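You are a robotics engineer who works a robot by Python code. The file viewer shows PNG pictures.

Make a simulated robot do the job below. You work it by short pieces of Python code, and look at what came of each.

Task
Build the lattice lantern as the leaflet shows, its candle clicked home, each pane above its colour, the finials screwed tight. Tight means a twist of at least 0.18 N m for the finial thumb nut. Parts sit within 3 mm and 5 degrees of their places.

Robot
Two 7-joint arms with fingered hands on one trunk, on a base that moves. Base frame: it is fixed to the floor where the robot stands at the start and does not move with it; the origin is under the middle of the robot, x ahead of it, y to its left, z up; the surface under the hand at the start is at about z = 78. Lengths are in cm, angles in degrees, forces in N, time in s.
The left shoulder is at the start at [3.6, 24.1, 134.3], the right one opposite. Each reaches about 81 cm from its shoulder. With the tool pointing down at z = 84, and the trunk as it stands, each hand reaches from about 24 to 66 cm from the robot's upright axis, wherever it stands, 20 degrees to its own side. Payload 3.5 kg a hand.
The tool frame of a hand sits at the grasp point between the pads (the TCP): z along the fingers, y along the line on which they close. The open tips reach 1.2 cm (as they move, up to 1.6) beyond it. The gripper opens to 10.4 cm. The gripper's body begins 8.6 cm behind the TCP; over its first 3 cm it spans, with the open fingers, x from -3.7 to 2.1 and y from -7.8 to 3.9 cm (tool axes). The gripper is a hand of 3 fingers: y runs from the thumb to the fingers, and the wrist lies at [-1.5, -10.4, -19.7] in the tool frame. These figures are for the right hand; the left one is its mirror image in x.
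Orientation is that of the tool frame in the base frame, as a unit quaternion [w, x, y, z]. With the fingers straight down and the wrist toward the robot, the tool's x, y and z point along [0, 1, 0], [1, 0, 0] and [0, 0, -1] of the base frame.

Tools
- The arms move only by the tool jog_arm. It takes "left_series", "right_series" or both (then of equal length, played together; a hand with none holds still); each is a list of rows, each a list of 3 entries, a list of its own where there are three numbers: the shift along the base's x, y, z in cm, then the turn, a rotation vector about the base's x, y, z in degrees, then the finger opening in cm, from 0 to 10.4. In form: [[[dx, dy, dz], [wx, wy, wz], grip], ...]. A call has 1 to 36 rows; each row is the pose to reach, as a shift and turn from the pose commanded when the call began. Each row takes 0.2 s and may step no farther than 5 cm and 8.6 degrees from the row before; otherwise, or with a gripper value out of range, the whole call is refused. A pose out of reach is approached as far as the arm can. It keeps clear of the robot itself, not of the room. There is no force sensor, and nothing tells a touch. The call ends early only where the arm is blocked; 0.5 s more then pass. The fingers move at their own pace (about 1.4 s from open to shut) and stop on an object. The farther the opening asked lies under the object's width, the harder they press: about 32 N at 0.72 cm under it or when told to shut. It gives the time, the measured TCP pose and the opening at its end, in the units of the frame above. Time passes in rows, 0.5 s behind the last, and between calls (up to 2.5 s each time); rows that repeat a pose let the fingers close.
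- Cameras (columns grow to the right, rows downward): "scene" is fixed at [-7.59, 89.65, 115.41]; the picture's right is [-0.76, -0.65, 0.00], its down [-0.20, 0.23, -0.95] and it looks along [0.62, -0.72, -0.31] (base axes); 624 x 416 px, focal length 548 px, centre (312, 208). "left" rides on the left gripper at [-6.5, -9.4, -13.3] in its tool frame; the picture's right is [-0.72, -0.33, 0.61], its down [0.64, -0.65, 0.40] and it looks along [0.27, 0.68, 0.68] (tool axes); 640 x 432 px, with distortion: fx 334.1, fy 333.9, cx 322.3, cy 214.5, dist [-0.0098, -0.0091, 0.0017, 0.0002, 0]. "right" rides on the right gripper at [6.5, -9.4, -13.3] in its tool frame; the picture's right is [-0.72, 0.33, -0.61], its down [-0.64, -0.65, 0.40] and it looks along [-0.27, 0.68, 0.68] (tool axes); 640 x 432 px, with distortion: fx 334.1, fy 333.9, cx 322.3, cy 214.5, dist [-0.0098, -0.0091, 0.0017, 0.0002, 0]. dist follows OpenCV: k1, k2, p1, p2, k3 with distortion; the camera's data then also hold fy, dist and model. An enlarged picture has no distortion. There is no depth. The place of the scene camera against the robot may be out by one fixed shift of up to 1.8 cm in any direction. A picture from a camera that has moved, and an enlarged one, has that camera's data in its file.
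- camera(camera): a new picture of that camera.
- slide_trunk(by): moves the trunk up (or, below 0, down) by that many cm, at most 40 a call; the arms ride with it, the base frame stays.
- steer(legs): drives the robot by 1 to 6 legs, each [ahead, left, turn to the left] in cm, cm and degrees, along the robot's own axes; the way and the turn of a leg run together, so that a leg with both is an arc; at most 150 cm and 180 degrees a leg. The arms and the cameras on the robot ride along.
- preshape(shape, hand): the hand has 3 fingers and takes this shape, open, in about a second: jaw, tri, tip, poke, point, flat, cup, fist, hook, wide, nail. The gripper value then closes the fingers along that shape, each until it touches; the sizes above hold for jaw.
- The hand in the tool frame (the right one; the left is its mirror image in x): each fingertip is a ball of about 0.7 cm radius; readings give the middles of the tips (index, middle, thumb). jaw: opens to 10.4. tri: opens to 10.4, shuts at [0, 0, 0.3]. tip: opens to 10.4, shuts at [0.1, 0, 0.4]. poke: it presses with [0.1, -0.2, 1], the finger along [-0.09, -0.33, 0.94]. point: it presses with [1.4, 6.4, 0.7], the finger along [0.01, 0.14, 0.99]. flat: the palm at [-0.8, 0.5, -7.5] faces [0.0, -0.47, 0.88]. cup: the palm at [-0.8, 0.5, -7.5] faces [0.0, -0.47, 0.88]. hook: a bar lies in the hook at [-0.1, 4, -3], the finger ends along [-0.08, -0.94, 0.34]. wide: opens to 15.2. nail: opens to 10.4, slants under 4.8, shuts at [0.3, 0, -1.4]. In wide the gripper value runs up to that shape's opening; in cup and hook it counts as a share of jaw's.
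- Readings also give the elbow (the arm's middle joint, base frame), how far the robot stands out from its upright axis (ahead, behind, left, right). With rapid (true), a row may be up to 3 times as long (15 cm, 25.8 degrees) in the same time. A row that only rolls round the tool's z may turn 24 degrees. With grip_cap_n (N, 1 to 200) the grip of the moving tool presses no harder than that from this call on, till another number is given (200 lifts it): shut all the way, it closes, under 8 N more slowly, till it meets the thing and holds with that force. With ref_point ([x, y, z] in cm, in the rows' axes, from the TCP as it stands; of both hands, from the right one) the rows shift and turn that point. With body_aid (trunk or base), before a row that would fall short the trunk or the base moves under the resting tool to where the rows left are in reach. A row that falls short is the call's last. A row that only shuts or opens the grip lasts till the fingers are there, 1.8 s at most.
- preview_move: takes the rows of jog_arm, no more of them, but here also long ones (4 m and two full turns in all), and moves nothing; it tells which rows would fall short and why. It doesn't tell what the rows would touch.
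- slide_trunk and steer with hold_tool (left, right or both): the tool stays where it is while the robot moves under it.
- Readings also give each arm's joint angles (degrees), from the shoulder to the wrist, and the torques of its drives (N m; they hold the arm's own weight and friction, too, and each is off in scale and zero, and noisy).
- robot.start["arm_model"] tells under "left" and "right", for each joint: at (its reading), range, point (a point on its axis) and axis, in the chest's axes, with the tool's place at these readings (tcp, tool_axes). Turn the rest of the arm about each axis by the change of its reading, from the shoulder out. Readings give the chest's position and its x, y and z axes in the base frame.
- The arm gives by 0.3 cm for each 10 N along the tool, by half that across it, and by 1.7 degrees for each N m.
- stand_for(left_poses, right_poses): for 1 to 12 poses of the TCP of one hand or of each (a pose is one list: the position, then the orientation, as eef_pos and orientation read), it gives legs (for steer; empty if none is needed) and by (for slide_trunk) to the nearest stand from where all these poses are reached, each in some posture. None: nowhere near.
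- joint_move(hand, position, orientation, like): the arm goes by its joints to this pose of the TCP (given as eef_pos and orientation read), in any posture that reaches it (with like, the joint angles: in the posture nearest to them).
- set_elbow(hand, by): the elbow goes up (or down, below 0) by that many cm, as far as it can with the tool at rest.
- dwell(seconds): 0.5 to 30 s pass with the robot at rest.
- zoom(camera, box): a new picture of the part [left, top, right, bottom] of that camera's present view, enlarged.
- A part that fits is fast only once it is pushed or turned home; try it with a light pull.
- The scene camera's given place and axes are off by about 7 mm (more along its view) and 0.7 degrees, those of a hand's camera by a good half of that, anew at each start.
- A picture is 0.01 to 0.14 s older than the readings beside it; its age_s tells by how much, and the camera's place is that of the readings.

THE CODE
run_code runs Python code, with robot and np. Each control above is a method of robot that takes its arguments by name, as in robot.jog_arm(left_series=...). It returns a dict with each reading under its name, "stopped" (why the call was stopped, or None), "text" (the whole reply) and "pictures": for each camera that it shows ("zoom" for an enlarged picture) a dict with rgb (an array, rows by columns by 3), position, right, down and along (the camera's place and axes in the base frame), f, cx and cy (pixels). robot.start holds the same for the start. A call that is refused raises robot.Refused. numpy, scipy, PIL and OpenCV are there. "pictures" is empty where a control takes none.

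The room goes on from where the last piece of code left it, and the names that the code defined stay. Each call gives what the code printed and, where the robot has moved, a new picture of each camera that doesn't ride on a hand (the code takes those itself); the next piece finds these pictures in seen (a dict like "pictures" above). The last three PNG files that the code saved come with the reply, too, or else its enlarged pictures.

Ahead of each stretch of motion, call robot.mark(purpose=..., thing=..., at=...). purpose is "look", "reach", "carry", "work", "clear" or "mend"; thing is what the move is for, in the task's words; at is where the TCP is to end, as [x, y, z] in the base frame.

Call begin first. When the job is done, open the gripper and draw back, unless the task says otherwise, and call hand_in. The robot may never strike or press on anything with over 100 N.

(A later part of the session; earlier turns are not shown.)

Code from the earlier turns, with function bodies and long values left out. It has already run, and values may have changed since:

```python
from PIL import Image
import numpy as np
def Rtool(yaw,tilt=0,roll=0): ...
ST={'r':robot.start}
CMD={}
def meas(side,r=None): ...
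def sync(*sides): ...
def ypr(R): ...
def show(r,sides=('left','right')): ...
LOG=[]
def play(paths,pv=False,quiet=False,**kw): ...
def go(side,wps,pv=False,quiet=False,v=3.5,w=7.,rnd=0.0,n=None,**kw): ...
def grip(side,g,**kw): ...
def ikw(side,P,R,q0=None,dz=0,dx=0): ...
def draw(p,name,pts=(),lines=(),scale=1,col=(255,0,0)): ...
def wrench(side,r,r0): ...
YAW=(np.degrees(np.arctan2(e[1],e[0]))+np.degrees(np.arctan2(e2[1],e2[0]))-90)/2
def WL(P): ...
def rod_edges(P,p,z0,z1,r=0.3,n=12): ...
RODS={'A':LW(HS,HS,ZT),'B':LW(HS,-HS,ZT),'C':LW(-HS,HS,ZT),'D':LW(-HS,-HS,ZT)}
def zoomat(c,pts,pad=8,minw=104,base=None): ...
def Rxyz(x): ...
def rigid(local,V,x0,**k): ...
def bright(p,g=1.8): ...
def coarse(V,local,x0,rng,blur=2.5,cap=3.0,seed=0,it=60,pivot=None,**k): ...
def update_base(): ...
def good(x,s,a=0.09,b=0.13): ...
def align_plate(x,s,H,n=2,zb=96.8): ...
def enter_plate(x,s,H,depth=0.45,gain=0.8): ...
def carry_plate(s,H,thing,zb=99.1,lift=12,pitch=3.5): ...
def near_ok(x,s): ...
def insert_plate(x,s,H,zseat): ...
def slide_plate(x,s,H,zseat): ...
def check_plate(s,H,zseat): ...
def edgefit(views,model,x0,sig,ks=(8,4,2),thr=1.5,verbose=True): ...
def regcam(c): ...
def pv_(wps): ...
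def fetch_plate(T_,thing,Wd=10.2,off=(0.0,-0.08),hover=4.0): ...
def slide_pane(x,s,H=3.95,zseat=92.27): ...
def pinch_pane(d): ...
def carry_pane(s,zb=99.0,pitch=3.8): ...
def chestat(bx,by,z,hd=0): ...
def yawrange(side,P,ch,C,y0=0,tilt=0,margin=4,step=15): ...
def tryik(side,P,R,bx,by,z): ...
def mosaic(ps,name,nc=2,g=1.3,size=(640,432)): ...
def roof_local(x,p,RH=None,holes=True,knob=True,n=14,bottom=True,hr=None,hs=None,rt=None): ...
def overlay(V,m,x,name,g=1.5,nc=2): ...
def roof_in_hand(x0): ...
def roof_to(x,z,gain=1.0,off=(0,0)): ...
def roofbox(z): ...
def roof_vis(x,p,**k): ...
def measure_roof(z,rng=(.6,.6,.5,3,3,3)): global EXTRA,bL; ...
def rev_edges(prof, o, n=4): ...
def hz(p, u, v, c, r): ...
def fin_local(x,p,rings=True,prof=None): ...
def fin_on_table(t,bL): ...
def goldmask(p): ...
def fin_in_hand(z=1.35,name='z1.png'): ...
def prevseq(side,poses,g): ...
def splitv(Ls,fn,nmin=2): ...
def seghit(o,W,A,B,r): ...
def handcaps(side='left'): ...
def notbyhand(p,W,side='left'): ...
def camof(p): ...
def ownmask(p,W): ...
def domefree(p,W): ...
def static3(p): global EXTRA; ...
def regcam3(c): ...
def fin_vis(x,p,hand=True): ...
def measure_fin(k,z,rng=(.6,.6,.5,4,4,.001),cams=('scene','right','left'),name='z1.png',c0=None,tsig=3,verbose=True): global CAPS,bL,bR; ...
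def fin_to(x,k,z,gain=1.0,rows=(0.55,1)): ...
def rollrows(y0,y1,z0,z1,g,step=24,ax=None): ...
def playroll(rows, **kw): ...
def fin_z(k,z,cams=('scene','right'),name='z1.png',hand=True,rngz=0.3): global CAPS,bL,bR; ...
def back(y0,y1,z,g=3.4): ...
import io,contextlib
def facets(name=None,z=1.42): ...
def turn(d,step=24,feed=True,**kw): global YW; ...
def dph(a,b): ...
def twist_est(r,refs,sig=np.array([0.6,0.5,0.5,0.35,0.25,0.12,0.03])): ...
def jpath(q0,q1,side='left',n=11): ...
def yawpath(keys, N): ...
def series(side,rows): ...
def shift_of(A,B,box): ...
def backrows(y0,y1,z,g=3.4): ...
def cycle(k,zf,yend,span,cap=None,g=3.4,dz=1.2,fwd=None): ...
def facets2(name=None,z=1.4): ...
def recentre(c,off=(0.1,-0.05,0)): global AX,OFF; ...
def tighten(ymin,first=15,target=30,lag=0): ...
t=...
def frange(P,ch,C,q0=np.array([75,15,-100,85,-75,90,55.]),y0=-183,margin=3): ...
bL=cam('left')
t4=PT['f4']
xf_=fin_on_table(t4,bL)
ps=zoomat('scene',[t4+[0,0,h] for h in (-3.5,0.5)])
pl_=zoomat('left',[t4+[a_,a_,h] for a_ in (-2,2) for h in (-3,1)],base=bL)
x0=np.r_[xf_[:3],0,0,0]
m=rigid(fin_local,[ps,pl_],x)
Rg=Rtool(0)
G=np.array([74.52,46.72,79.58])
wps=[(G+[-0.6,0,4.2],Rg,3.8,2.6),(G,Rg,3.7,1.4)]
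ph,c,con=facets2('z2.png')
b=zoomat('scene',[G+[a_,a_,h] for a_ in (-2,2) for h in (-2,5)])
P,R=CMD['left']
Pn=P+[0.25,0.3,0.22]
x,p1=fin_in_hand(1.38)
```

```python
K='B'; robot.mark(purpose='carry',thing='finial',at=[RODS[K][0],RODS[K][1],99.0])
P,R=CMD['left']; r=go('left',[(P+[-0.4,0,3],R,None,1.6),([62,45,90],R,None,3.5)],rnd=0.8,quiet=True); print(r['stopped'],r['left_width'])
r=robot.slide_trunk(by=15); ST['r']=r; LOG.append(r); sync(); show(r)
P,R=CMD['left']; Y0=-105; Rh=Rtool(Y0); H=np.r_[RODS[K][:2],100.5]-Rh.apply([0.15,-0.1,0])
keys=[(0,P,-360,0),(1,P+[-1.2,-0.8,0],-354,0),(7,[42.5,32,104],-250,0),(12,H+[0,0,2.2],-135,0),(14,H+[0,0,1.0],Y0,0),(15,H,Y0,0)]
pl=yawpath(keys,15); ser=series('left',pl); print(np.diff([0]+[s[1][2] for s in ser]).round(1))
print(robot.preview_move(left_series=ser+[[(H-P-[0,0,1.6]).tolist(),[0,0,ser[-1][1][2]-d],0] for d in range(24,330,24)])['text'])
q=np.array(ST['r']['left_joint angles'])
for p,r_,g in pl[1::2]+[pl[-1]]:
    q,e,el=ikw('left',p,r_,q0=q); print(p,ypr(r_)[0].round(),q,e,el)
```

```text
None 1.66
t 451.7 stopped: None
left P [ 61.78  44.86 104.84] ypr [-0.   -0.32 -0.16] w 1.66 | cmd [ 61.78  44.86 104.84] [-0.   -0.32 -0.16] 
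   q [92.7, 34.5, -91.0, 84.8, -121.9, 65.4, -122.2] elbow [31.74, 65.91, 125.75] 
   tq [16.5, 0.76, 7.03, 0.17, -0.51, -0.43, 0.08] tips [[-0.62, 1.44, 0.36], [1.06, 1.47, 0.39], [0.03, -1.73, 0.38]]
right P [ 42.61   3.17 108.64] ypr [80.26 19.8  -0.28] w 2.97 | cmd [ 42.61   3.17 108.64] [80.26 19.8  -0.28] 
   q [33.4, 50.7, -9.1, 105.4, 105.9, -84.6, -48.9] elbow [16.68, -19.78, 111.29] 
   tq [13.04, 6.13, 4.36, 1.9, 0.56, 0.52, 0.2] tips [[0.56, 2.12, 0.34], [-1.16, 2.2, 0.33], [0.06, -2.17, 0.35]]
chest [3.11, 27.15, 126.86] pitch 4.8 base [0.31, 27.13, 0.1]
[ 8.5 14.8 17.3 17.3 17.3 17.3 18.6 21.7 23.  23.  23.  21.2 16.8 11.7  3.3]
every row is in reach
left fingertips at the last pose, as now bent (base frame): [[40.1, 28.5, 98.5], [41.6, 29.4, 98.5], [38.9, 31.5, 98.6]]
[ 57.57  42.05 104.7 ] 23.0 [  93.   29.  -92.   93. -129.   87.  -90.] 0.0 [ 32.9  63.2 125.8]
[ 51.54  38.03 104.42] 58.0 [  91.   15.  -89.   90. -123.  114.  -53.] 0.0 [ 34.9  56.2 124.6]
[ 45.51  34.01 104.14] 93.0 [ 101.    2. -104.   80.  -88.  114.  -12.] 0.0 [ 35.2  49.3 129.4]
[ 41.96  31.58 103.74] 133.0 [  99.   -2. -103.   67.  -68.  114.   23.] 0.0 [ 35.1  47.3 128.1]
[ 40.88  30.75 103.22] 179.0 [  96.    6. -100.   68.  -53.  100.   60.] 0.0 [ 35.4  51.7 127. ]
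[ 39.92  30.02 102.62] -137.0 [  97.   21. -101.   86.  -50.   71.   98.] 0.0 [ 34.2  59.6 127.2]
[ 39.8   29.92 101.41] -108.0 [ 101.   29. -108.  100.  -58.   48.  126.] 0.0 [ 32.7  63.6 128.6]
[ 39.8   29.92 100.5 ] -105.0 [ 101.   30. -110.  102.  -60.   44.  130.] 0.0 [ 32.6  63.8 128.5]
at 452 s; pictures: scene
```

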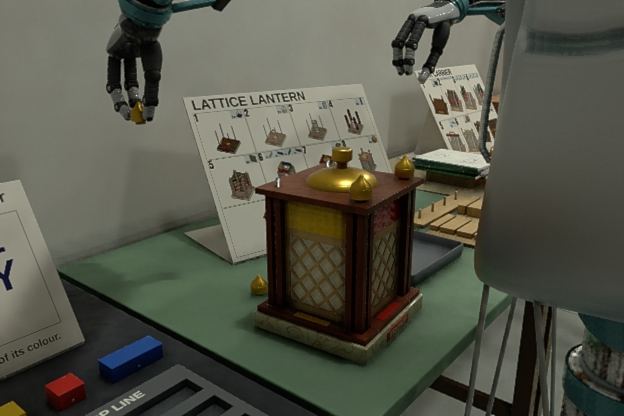

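```python
r=playroll(pl,rapid=True); show(r,('left',)); update_base()
x,V=measure_fin(K,99.0,rng=(.7,.7,.5,5,5,.001))
```

```text
t 455.2 stopped: None
left P [ 39.81  29.95 100.5 ] ypr [-104.93   -0.1    -0.13] w 1.66 | cmd [ 39.8   29.92 100.5 ] [-105.   -0.    0.] 
   q [103.7, 28.1, -114.6, 101.4, -54.9, 41.2, 127.3] elbow [32.7, 63.12, 130.17] 
   tq [14.21, 0.54, 6.5, -0.51, 0.39, -0.28, 0.0] tips [[-0.62, 1.44, 0.36], [1.08, 1.46, 0.21], [-0.07, -1.84, 0.29]]
chest [3.19, 27.2, 127.07] pitch 4.7 base [0.3, 27.13, 0.1]
fit [ 0.02 -0.02 -0.06] n [107, 95] med res 0.54 inl 0.87
fit [-0.04  0.03 -0.02  0.02 -0.01 -0.01] n [148] med res 0.54 inl 0.96
fit [-0.05 -0.3   0.09  0.06  0.   -0.12] n [171] med res 0.27 inl 0.93
fit [ 0.07  0.01  0.06  0.01 -0.02  0.02] n [28] med res 0.03 inl 1.0
coarse [39.96 30.06 98.81  4.9   3.32 -0.  ] 0.82
fit [39.99 30.07 98.8   5.82  2.11 -0.  ] n [54, 7, 29] med res 0.66 inl 0.81
>> foot-rod [0.019, 0.083, 0.498] z 98.797 tilt [5.82 2.11] in cmd tool [ 0.15 -0.18  1.7 ]
at 455 s; pictures: scene, z1.png
```

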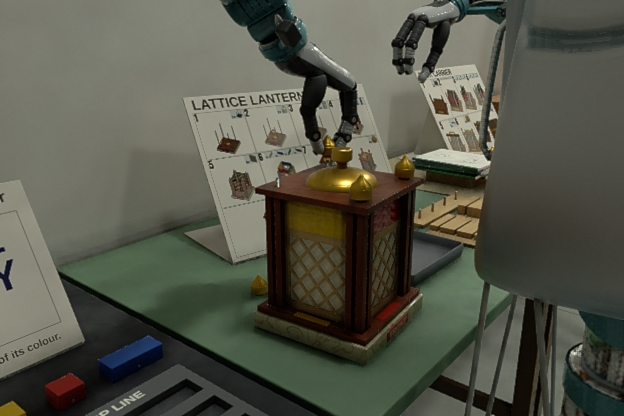

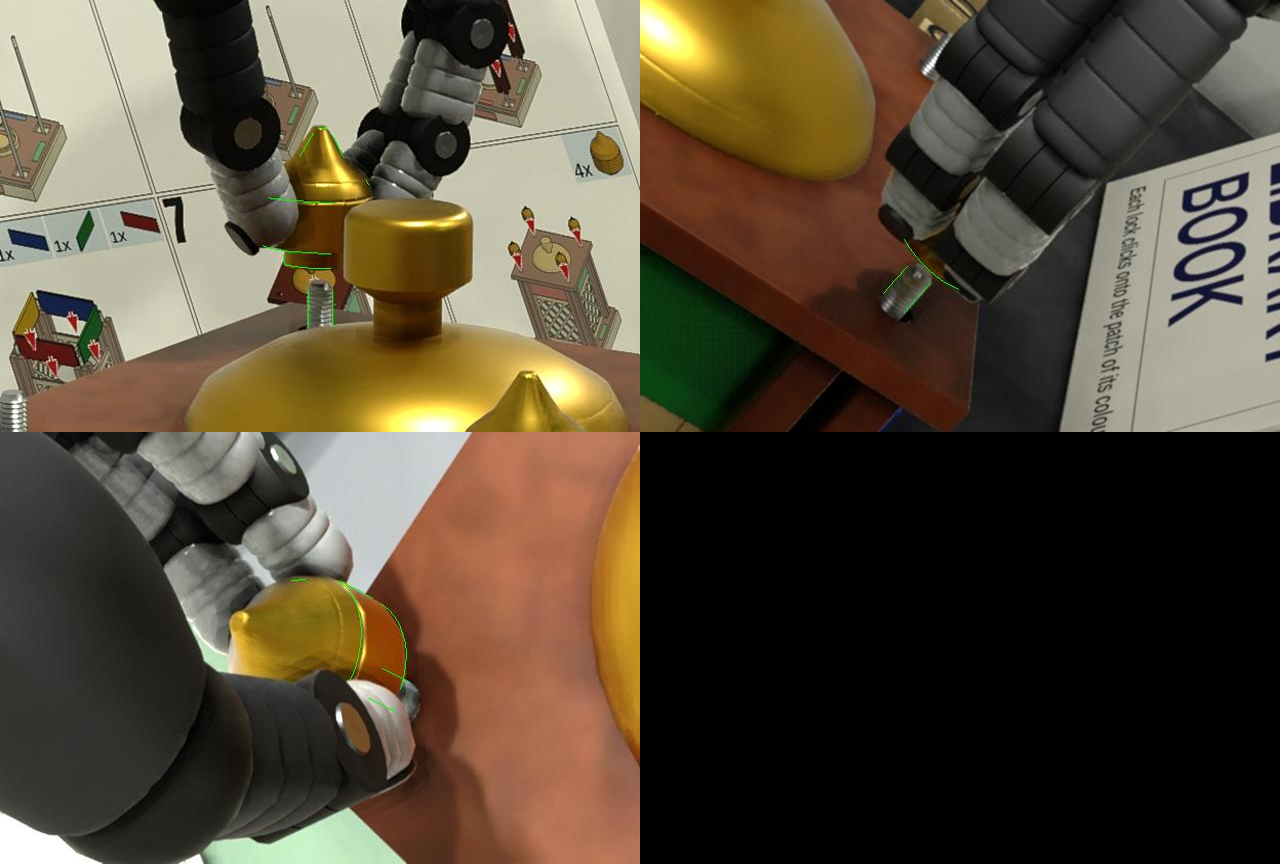

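```python
ims=[]
for xx in (None,x,np.r_[x[:3],0,0,0]):
    p=V[0]; Ls=[] if xx is None else [xx[:3]+Rxyz(xx).apply(L) for L in fin_vis(xx,p)]
    draw(bright(p,1.6),'t.jpg',lines=Ls,col=(0,255,0),scale=3); ims.append(np.array(Image.open('t.jpg'))[300:980,640:1180])
Image.fromarray(np.hstack(ims)).save('z1.png')
ims=[]
for xx in (None,x):
    p=V[2]; Ls=[] if xx is None else [xx[:3]+Rxyz(xx).apply(L) for L in fin_local(xx,p)]+rod_edges(RODS[K],p,97.3,98.2,n=3,r=0.28)+[np.r_[RODS[K][:2],97.3]+0.29*np.c_[np.cos(t),np.sin(t),0*t]]
    draw(bright(p,1.6),'t.jpg',lines=Ls,col=(0,255,0),scale=3); ims.append(np.array(Image.open('t.jpg'))[350:1000,600:1400])
Image.fromarray(np.hstack(ims)).save('z2.png')
```

```text
at 455 s; pictures: z1.png, z2.png
```

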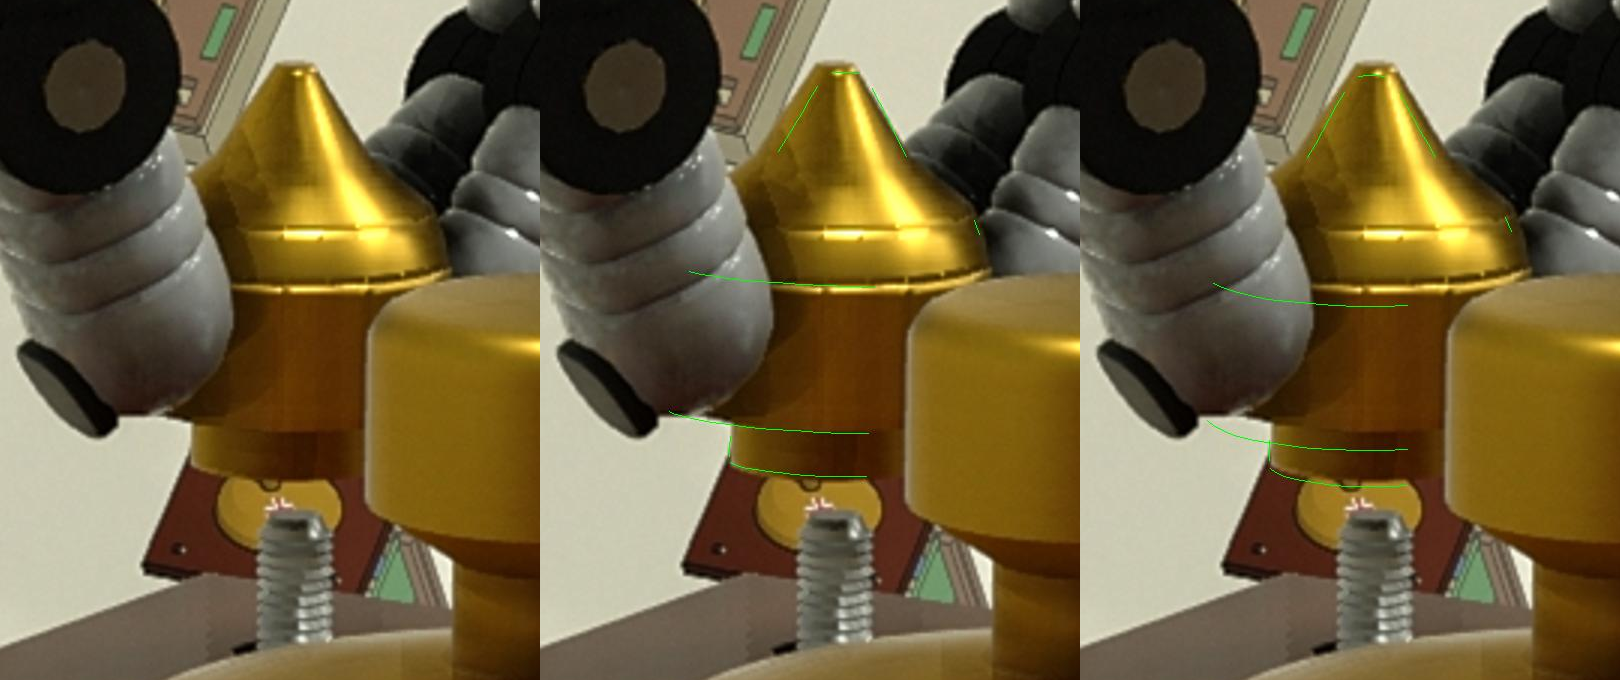

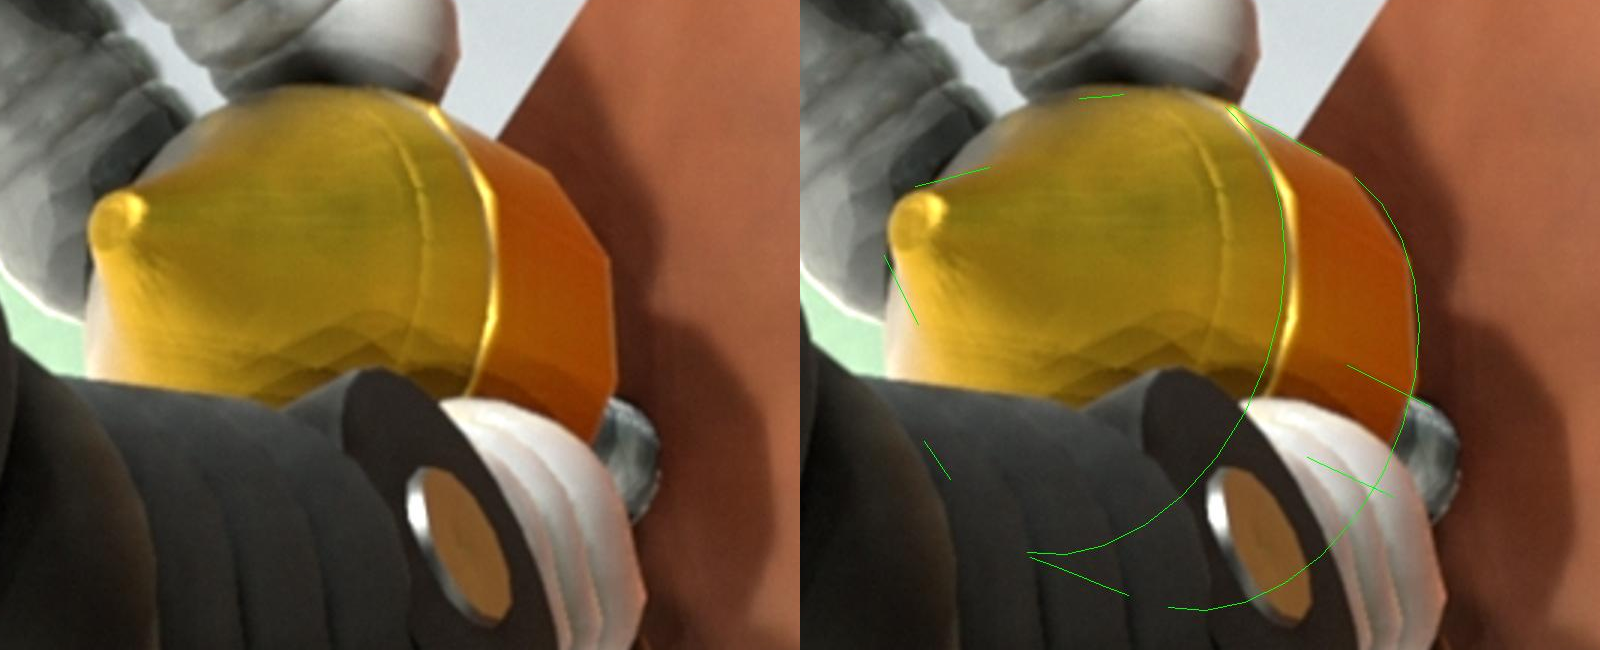

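```python
x[1]-=0.03
r0=ST['r']; r=fin_to(x,K,98.0,rows=(0.3,0.55,0.8,1)); print(wrench('left',r,r0))
x,V=measure_fin(K,98.1,rng=(.3,.3,.3,6,6,.001),name='z2.png')
if x[2]<98.15:
    r0=ST['r']; r=fin_to(x,K,97.55,gain=0.3,rows=(0.5,1)); print(wrench('left',r,r0))
    x,V=measure_fin(K,97.8,rng=(.2,.2,.3,6,6,.001))
```

```text
(array([ 3.4, -0.9, -4.1]), array([-0.29,  0.57, -0.33]), array([ 1.9, -1.2, -4. ]))
fit [-0.04  0.03 -0.03  0.02 -0.01 -0.01] n [148] med res 0.56 inl 0.93
fit [-0.11 -0.26  0.05  0.06 -0.07 -0.14] n [169] med res 0.3 inl 0.89
fit [ 0.03 -0.05  0.01 -0.   -0.01  0.03] n [28] med res 0.04 inl 1.0
coarse [40.03 29.98 98.12  4.69  4.15  0.  ] 0.79
fit [40.02 30.02 98.12  5.37  3.3   0.  ] n [52, 7, 28] med res 0.62 inl 0.79
>> foot-rod [0.055, 0.038, -0.181] z 98.118 tilt [5.37 3.3 ] in cmd tool [ 0.2  -0.21  1.59]
(array([-1.1, -1. , -2.3]), array([ 0.11, -0.51,  0.29]), array([ 0.3, -1. , -2.2]))
fit [-0.04  0.03 -0.02  0.02 -0.01 -0.01] n [148] med res 0.5 inl 0.94
fit [-0.09 -0.23  0.07  0.12 -0.08 -0.05] n [157] med res 0.26 inl 0.95
fit [ 0.03 -0.08  0.01 -0.01 -0.01  0.01] n [27] med res 0.03 inl 1.0
coarse [40.01 29.86 97.74 -1.85 -0.27 -0.  ] 0.87
fit [39.98 29.86 97.76 -1.92  0.59 -0.  ] n [27, 10, 30] med res 0.35 inl 0.79
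>> foot-rod [0.013, -0.117, -0.538] z 97.761 tilt [-1.92  0.59] in cmd tool [ 0.21 -0.06  1.37]
at 457 s; pictures: scene, z2.png, z1.png
```

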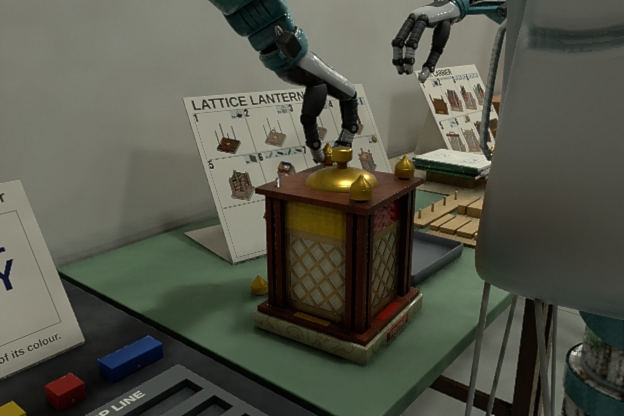

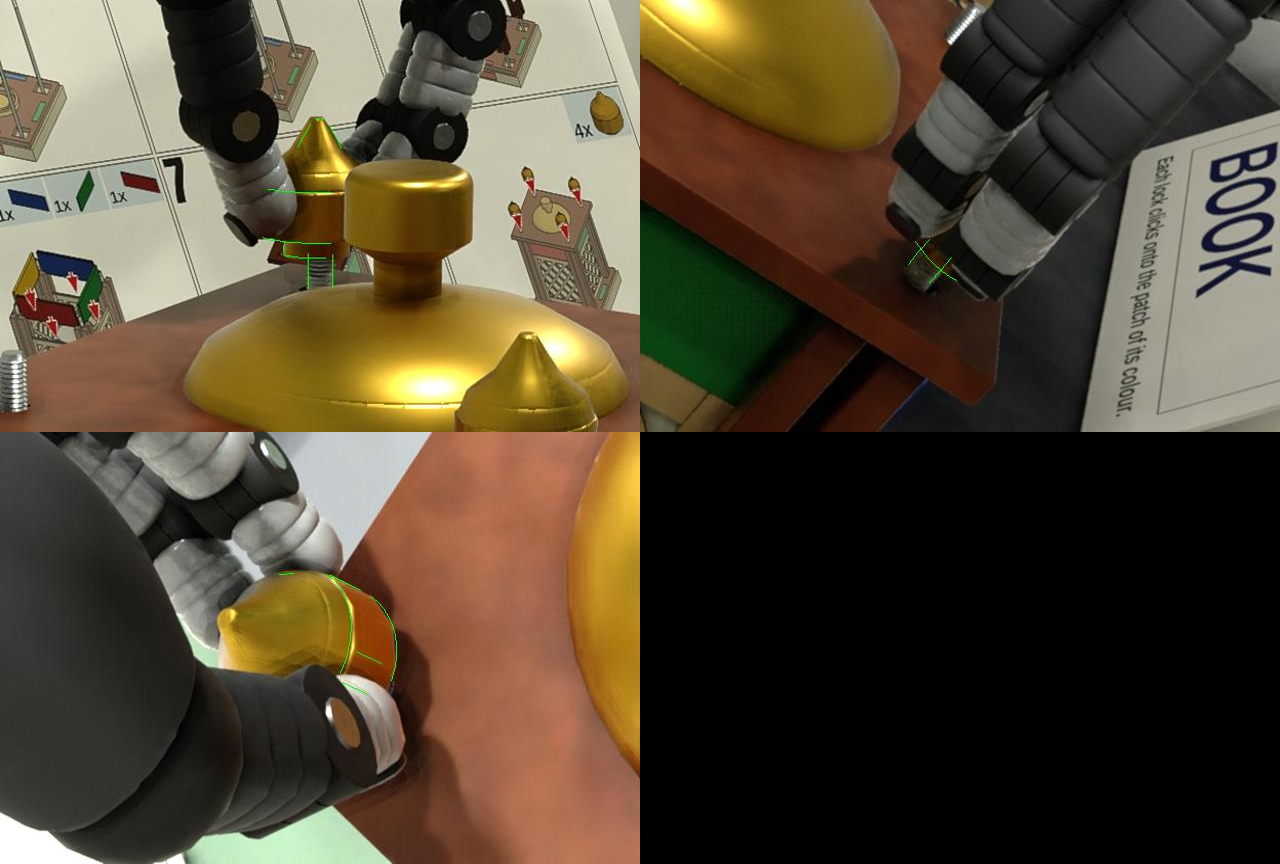

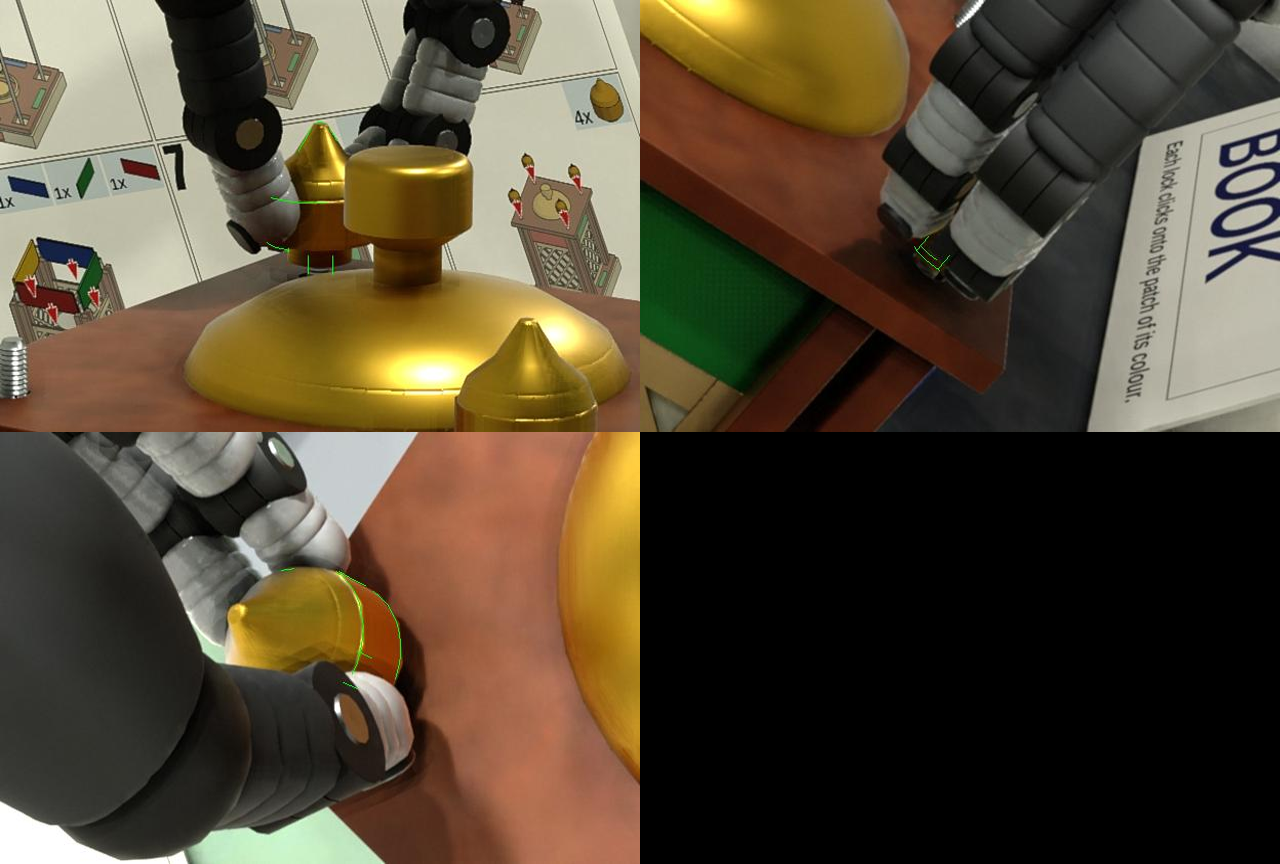

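```python
P,R=CMD['left']; OFF=np.array([0.18,-0.08,0]); AX=P+R.apply(OFF); print(AX,RODS[K]); ZC=P[2]
robot.mark(purpose='work',thing='finial',at=AX.tolist())
r=playroll(rollrows(-105,-417,ZC,ZC-0.09,0.0)); show(r,('left',)); update_base(); x=fin_z(K,97.68); TOT=312; print(facets2(z=1.5))
```

```text
[39.96 29.89 99.14] [39.97 29.98 98.3 ]
t 459.9 stopped: None
left P [39.75 29.78 99.16] ypr [-57.12  -0.36  -0.01] w 1.75 | cmd [39.85 29.73 99.05] [-57.  -0.   0.] 
   q [115.1, 25.6, -128.6, 121.4, -128.3, 29.4, -117.6] elbow [32.19, 62.32, 134.74] 
   tq [11.77, 0.53, 5.48, -1.35, -0.28, -0.2, -0.01] tips [[-0.6, 1.22, 0.36], [1.1, 1.5, 0.33], [-0.07, -1.84, 0.29]]
chest [3.2, 27.29, 126.49] pitch 4.8 base [0.3, 27.12, 0.1]
fit [ 0.01 -0.02 -0.1 ] n [107, 89] med res 0.56 inl 0.88
>> z 97.699 xy [ 0.04 -0.01] tilt [0.   0.43] cmd z - foot 1.346
(23.0, array([0.3 , 0.12, 1.5 ]), 0.44)
at 460 s; pictures: scene, z1.png
```

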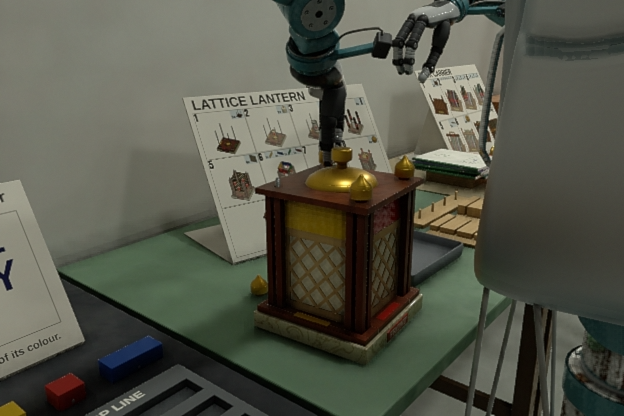

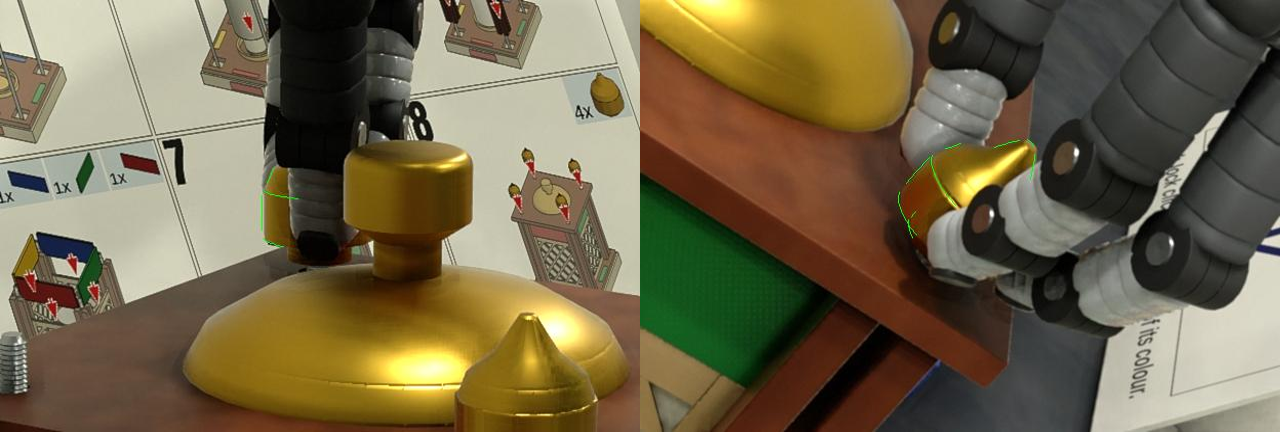

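```python
AX=np.array([40.0,29.92,99]); OFF=np.array([0.15,-0.03,0]); zf=97.68
for i in range(3):
    r=cycle(K,zf,-417,312,dz=1.35); TOT+=312; update_base(); ze=zf-0.0867; x=fin_z(K,ze,rngz=0.2); print(facets2(z=1.42))
    if r['stopped'] or abs(x[2]-ze)>0.06: print('check'); break
    zf=0.6*ze+0.4*x[2]
print(TOT,zf)
```

```text
t 467.6 q [114.6, 25.8, -128.4, 121.2, -128.9, 29.9, -117.8] tq [12.65, 0.65, 4.69, -2.75, -0.58, 0.44, -0.19] yaw -57.26 w 1.89 [[-0.56, 1.44, 0.41], [1.11, 1.41, 0.32], [-0.45, -1.71, 0.36]]
fit [ 0.01 -0.02 -0.11] n [107, 91] med res 0.53 inl 0.85
>> z 97.637 xy [ 0.04 -0.01] tilt [0.1  0.44] cmd z - foot 1.307
(24.0, array([-0.02,  0.29,  1.42]), 0.37)
t 475.7 q [114.8, 26.1, -128.2, 121.6, -128.5, 29.8, -117.9] tq [12.27, 0.93, 5.48, -1.76, -0.48, -0.06, -0.03] yaw -57.23 w 1.84 [[-0.66, 1.41, 0.31], [1.04, 1.55, 0.42], [-0.05, -1.74, 0.32]]
fit [ 0.02 -0.02 -0.07] n [107, 89] med res 0.61 inl 0.87
>> z 97.55 xy [ 0.05 -0.01] tilt [0.03 0.29] cmd z - foot 1.324
(13.0, array([0.09, 0.04, 1.42]), 0.39)
t 483.6 q [114.5, 25.6, -128.7, 120.9, -129.2, 29.8, -117.6] tq [12.09, 1.24, 4.79, -2.49, -0.54, 0.26, -0.15] yaw -57.23 w 2.08 [[-0.6, 1.55, 0.24], [1.03, 1.26, 0.37], [-0.3, -1.81, 0.23]]
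fit [ 0.01 -0.02 -0.12] n [107, 91] med res 0.54 inl 0.89
>> z 97.457 xy [ 0.04 -0.01] tilt [0.07 0.39] cmd z - foot 1.341
(16.0, array([-0.06,  0.27,  1.42]), 0.5)
1248 97.45132508349408
at 484 s; pictures: scene, z1.png
```

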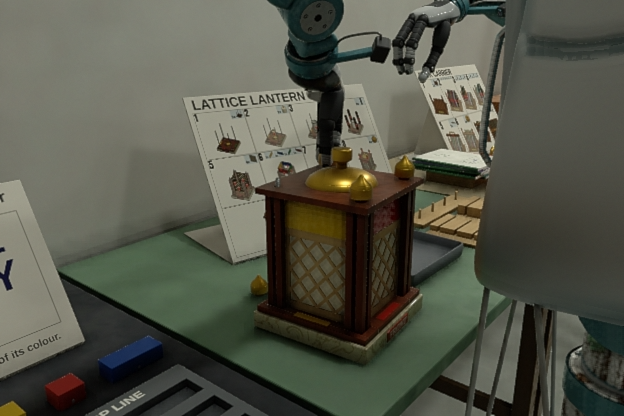

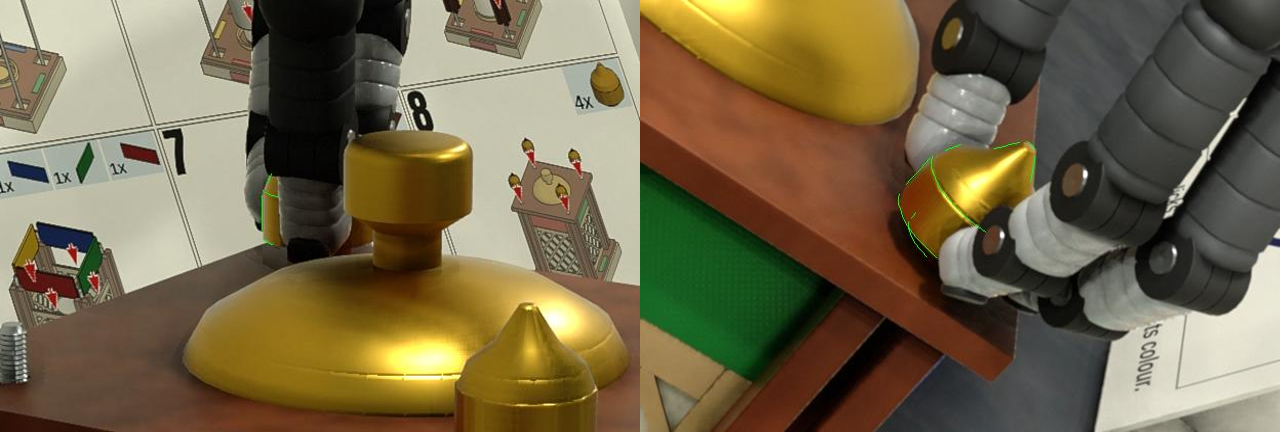

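```python
r=cycle(K,zf,-417,312,dz=1.35); TOT+=312; update_base(); x=fin_z(K,97.38,rngz=0.2); print(facets2(z=1.42))
rl=ST['r']; r=grip('left',3.4,quiet=True); twist_est(rl,[r]); print('yaw loaded/free',ypr(meas('left',rl)[1]),ypr(meas('left')[1])); YW=-417; ph,c,con=facets2(); print('world phase',(ph+YW)%30,c)
```

```text
t 491.5 q [113.8, 25.8, -128.7, 120.7, -129.6, 29.7, -117.4] tq [12.82, 0.3, 6.0, -1.2, -0.43, -0.39, -0.05] yaw -56.86 w 1.77 [[-0.61, 1.57, 0.41], [1.14, 1.15, 0.31], [-0.35, -1.78, 0.27]]
fit [ 0.02 -0.02 -0.09] n [107, 95] med res 0.56 inl 0.86
>> z 97.389 xy [ 0.03 -0.  ] tilt [0.04 0.32] cmd z - foot 1.326
(23.0, array([-0.  ,  0.22,  1.42]), 0.43)
dt [ 0.13  0.56  0.54 -0.5  -0.21 -0.03 -0.08] F [ 1.2 -0.3  0.6] twist (cw) 0.09 +- 0.06
yaw loaded/free [-56.86  -0.34   0.46] [-56.76  -0.18  -0.19]
world phase 25.0 [-0.12  0.03  1.4 ]
at 493 s; pictures: scene, z1.png
```

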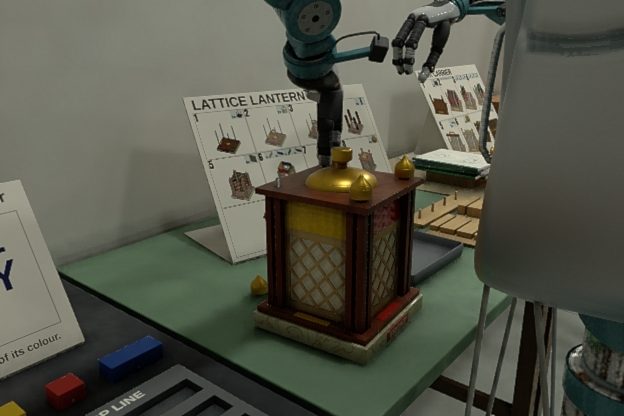

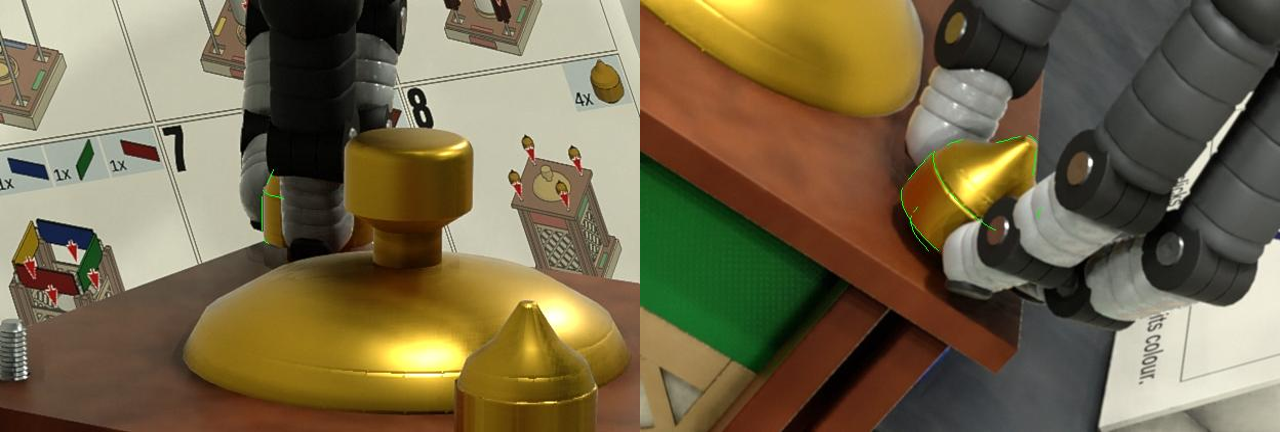

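```python
def tighten(ymin,first=18,target=33,lag=0,step=16):
    c0=YAW; ph0,c,con=facets2(); tot=0; d=first; print('start phase',ph0,c,con)
    while YW-d>=ymin-0.01:
        with contextlib.redirect_stdout(io.StringIO()):
            r=turn(d,step=24 if d>=24 else 8.5,feed=False); update_base()
        ph,c,con=facets2('z1.png'); lo=15-d/2; dl=(ph-ph0+lo)%30-lo; ph0=ph; lag+=dl; tot+=d-dl; T=np.array(r['left_fingertips'])
        gv=(ypr(meas('left')[1])[0]-YW+180)%360-180
        print('yaw',YW,'lag',lag,'turned',tot,'| con',con,'centre',c[:2],'thumb x',T[2,0],'w',r['left_width'],'gives',round(gv,2),'j7',r['left_joint torques'][6],'lantern',round(YAW,2))
        if r['stopped'] or abs(YAW-c0)>0.8: print('lantern turned / stop'); break
        if lag>=target: break
        d=step
        if 6<=YW-ymin<d: d=YW-ymin
    return lag,tot
r=playroll(backrows(-417,-261,97.38+1.33,3.4)[1:]); YW=-261; ph,c,con=facets2(); print('world phase',(ph+YW)%30,c,con)
Pn,Rn=recentre(c,off=(-0.03,0.03,0)); print(AX)
r=playroll([(Pn,Rn,2.9),(Pn,Rn,0.0)],grip_cap_n=32); print(r['left_width'],r['left_fingertips'])
lag,tot=tighten(-417,target=36)
```

```text
world phase 26.0 [ 0.15 -0.13  1.4 ] 0.41
[40.02 29.82 98.71]
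2.62 [[-0.57, 2.06, 0.38], [1.1, 1.71, 0.4], [0.03, -2.29, 0.29]]
start phase 18.0 [-0.    0.16  1.4 ] 0.42
yaw -279 lag 8.0 turned 10.0 | con 0.35 centre [-0.11  0.05] thumb x -0.33 w 1.83 gives -0.06 j7 0.07 lantern 7.12
yaw -295 lag 24.0 turned 10.0 | con 0.14 centre [ 0.37 -0.26] thumb x -0.27 w 1.6 gives -0.07 j7 -0.36 lantern 7.12
yaw -311 lag 37.0 turned 13.0 | con 0.16 centre [0.4  0.11] thumb x -0.46 w 1.64 gives 0.04 j7 -0.35 lantern 7.12
at 499 s; pictures: scene, z1.png
```

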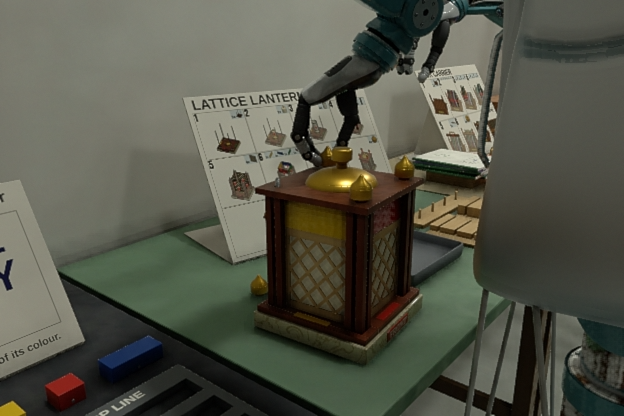

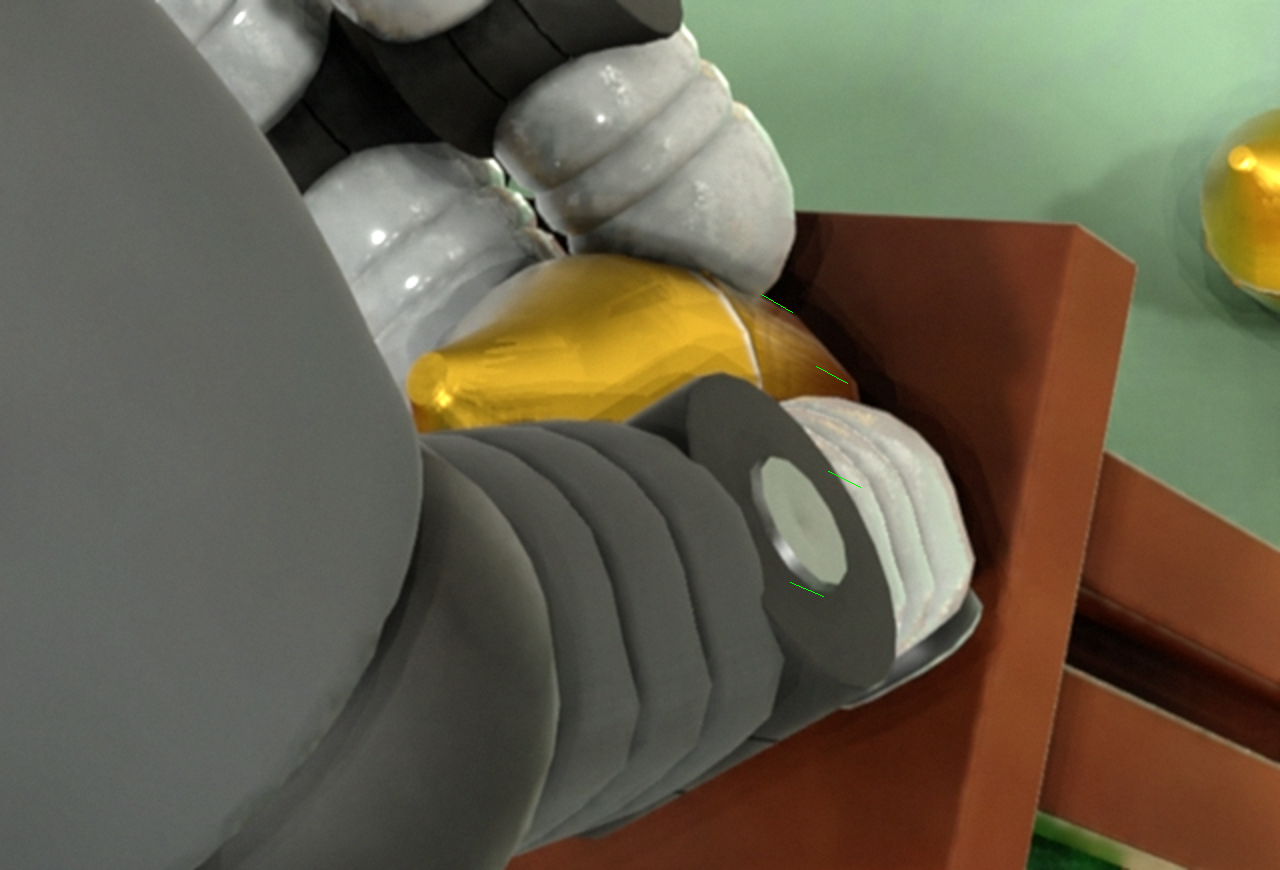

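```python
rl=ST['r']; r=grip('left',3.2,quiet=True); twist_est(rl,[r]); print('yaw loaded/free',ypr(meas('left',rl)[1]),ypr(meas('left')[1]),meas('left',rl)[0],meas('left')[0]); ph,c,con=facets2('z2.png'); print('world phase',(ph+YW)%30,c,con)
Pn,Rn=recentre(c,off=(-0.12,0.0,0)); print(AX)
r=playroll([(Pn,Rn,2.6),(Pn,Rn,0.0),(Pn,Rn,0.0)],grip_cap_n=32); print(r['left_width'],r['left_fingertips'])
lag,tot=tighten(-417,target=36)
```

```text
dt [ 0.42  0.68 -0.87  1.78  1.49  1.12 -0.36] F [-6.   5.5  4.1] twist (cw) 0.12 +- 0.07
yaw loaded/free [49.04  0.05 -0.47] [49.04 -0.07 -0.15] [40.37 29.67 98.63] [40.07 29.93 98.65]
world phase 17.0 [0.05 0.08 1.4 ] 0.43
[39.99 29.91 98.71]
1.72 [[-0.43, 1.47, 0.41], [1.03, 1.16, 0.29], [0.0, -1.82, 0.18]]
start phase 28.0 [ 0.1  -0.04  1.4 ] 0.42
yaw -329 lag -2.0 turned 20.0 | con 0.43 centre [-0.31 -0.16] thumb x 0.0 w 1.41 gives 0.18 j7 0.02 lantern 7.12
yaw -345 lag 3.0 turned 31.0 | con 0.42 centre [-0.29 -0.05] thumb x -0.06 w 1.4 gives 0.21 j7 -0.09 lantern 7.12
yaw -361 lag 14.0 turned 36.0 | con 0.4 centre [-0.31 -0.03] thumb x -0.41 w 1.34 gives 0.35 j7 -0.07 lantern 7.12
yaw -377 lag 16.0 turned 50.0 | con 0.43 centre [-0.42  0.1 ] thumb x -0.41 w 1.32 gives 0.49 j7 -0.05 lantern 7.12
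yaw -393 lag 28.0 turned 54.0 | con 0.36 centre [-0.42  0.28] thumb x -0.6 w 1.31 gives 0.39 j7 -0.03 lantern 7.12
yaw -409 lag 31.0 turned 67.0 | con 0.36 centre [-0.25 -0.03] thumb x -0.6 w 1.27 gives 0.47 j7 -0.19 lantern 7.12
yaw -417 lag 32.0 turned 74.0 | con 0.37 centre [-0.36  0.37] thumb x -0.61 w 1.25 gives 0.94 j7 -0.12 lantern 7.12
at 508 s; pictures: scene, z2.png, z1.png
```

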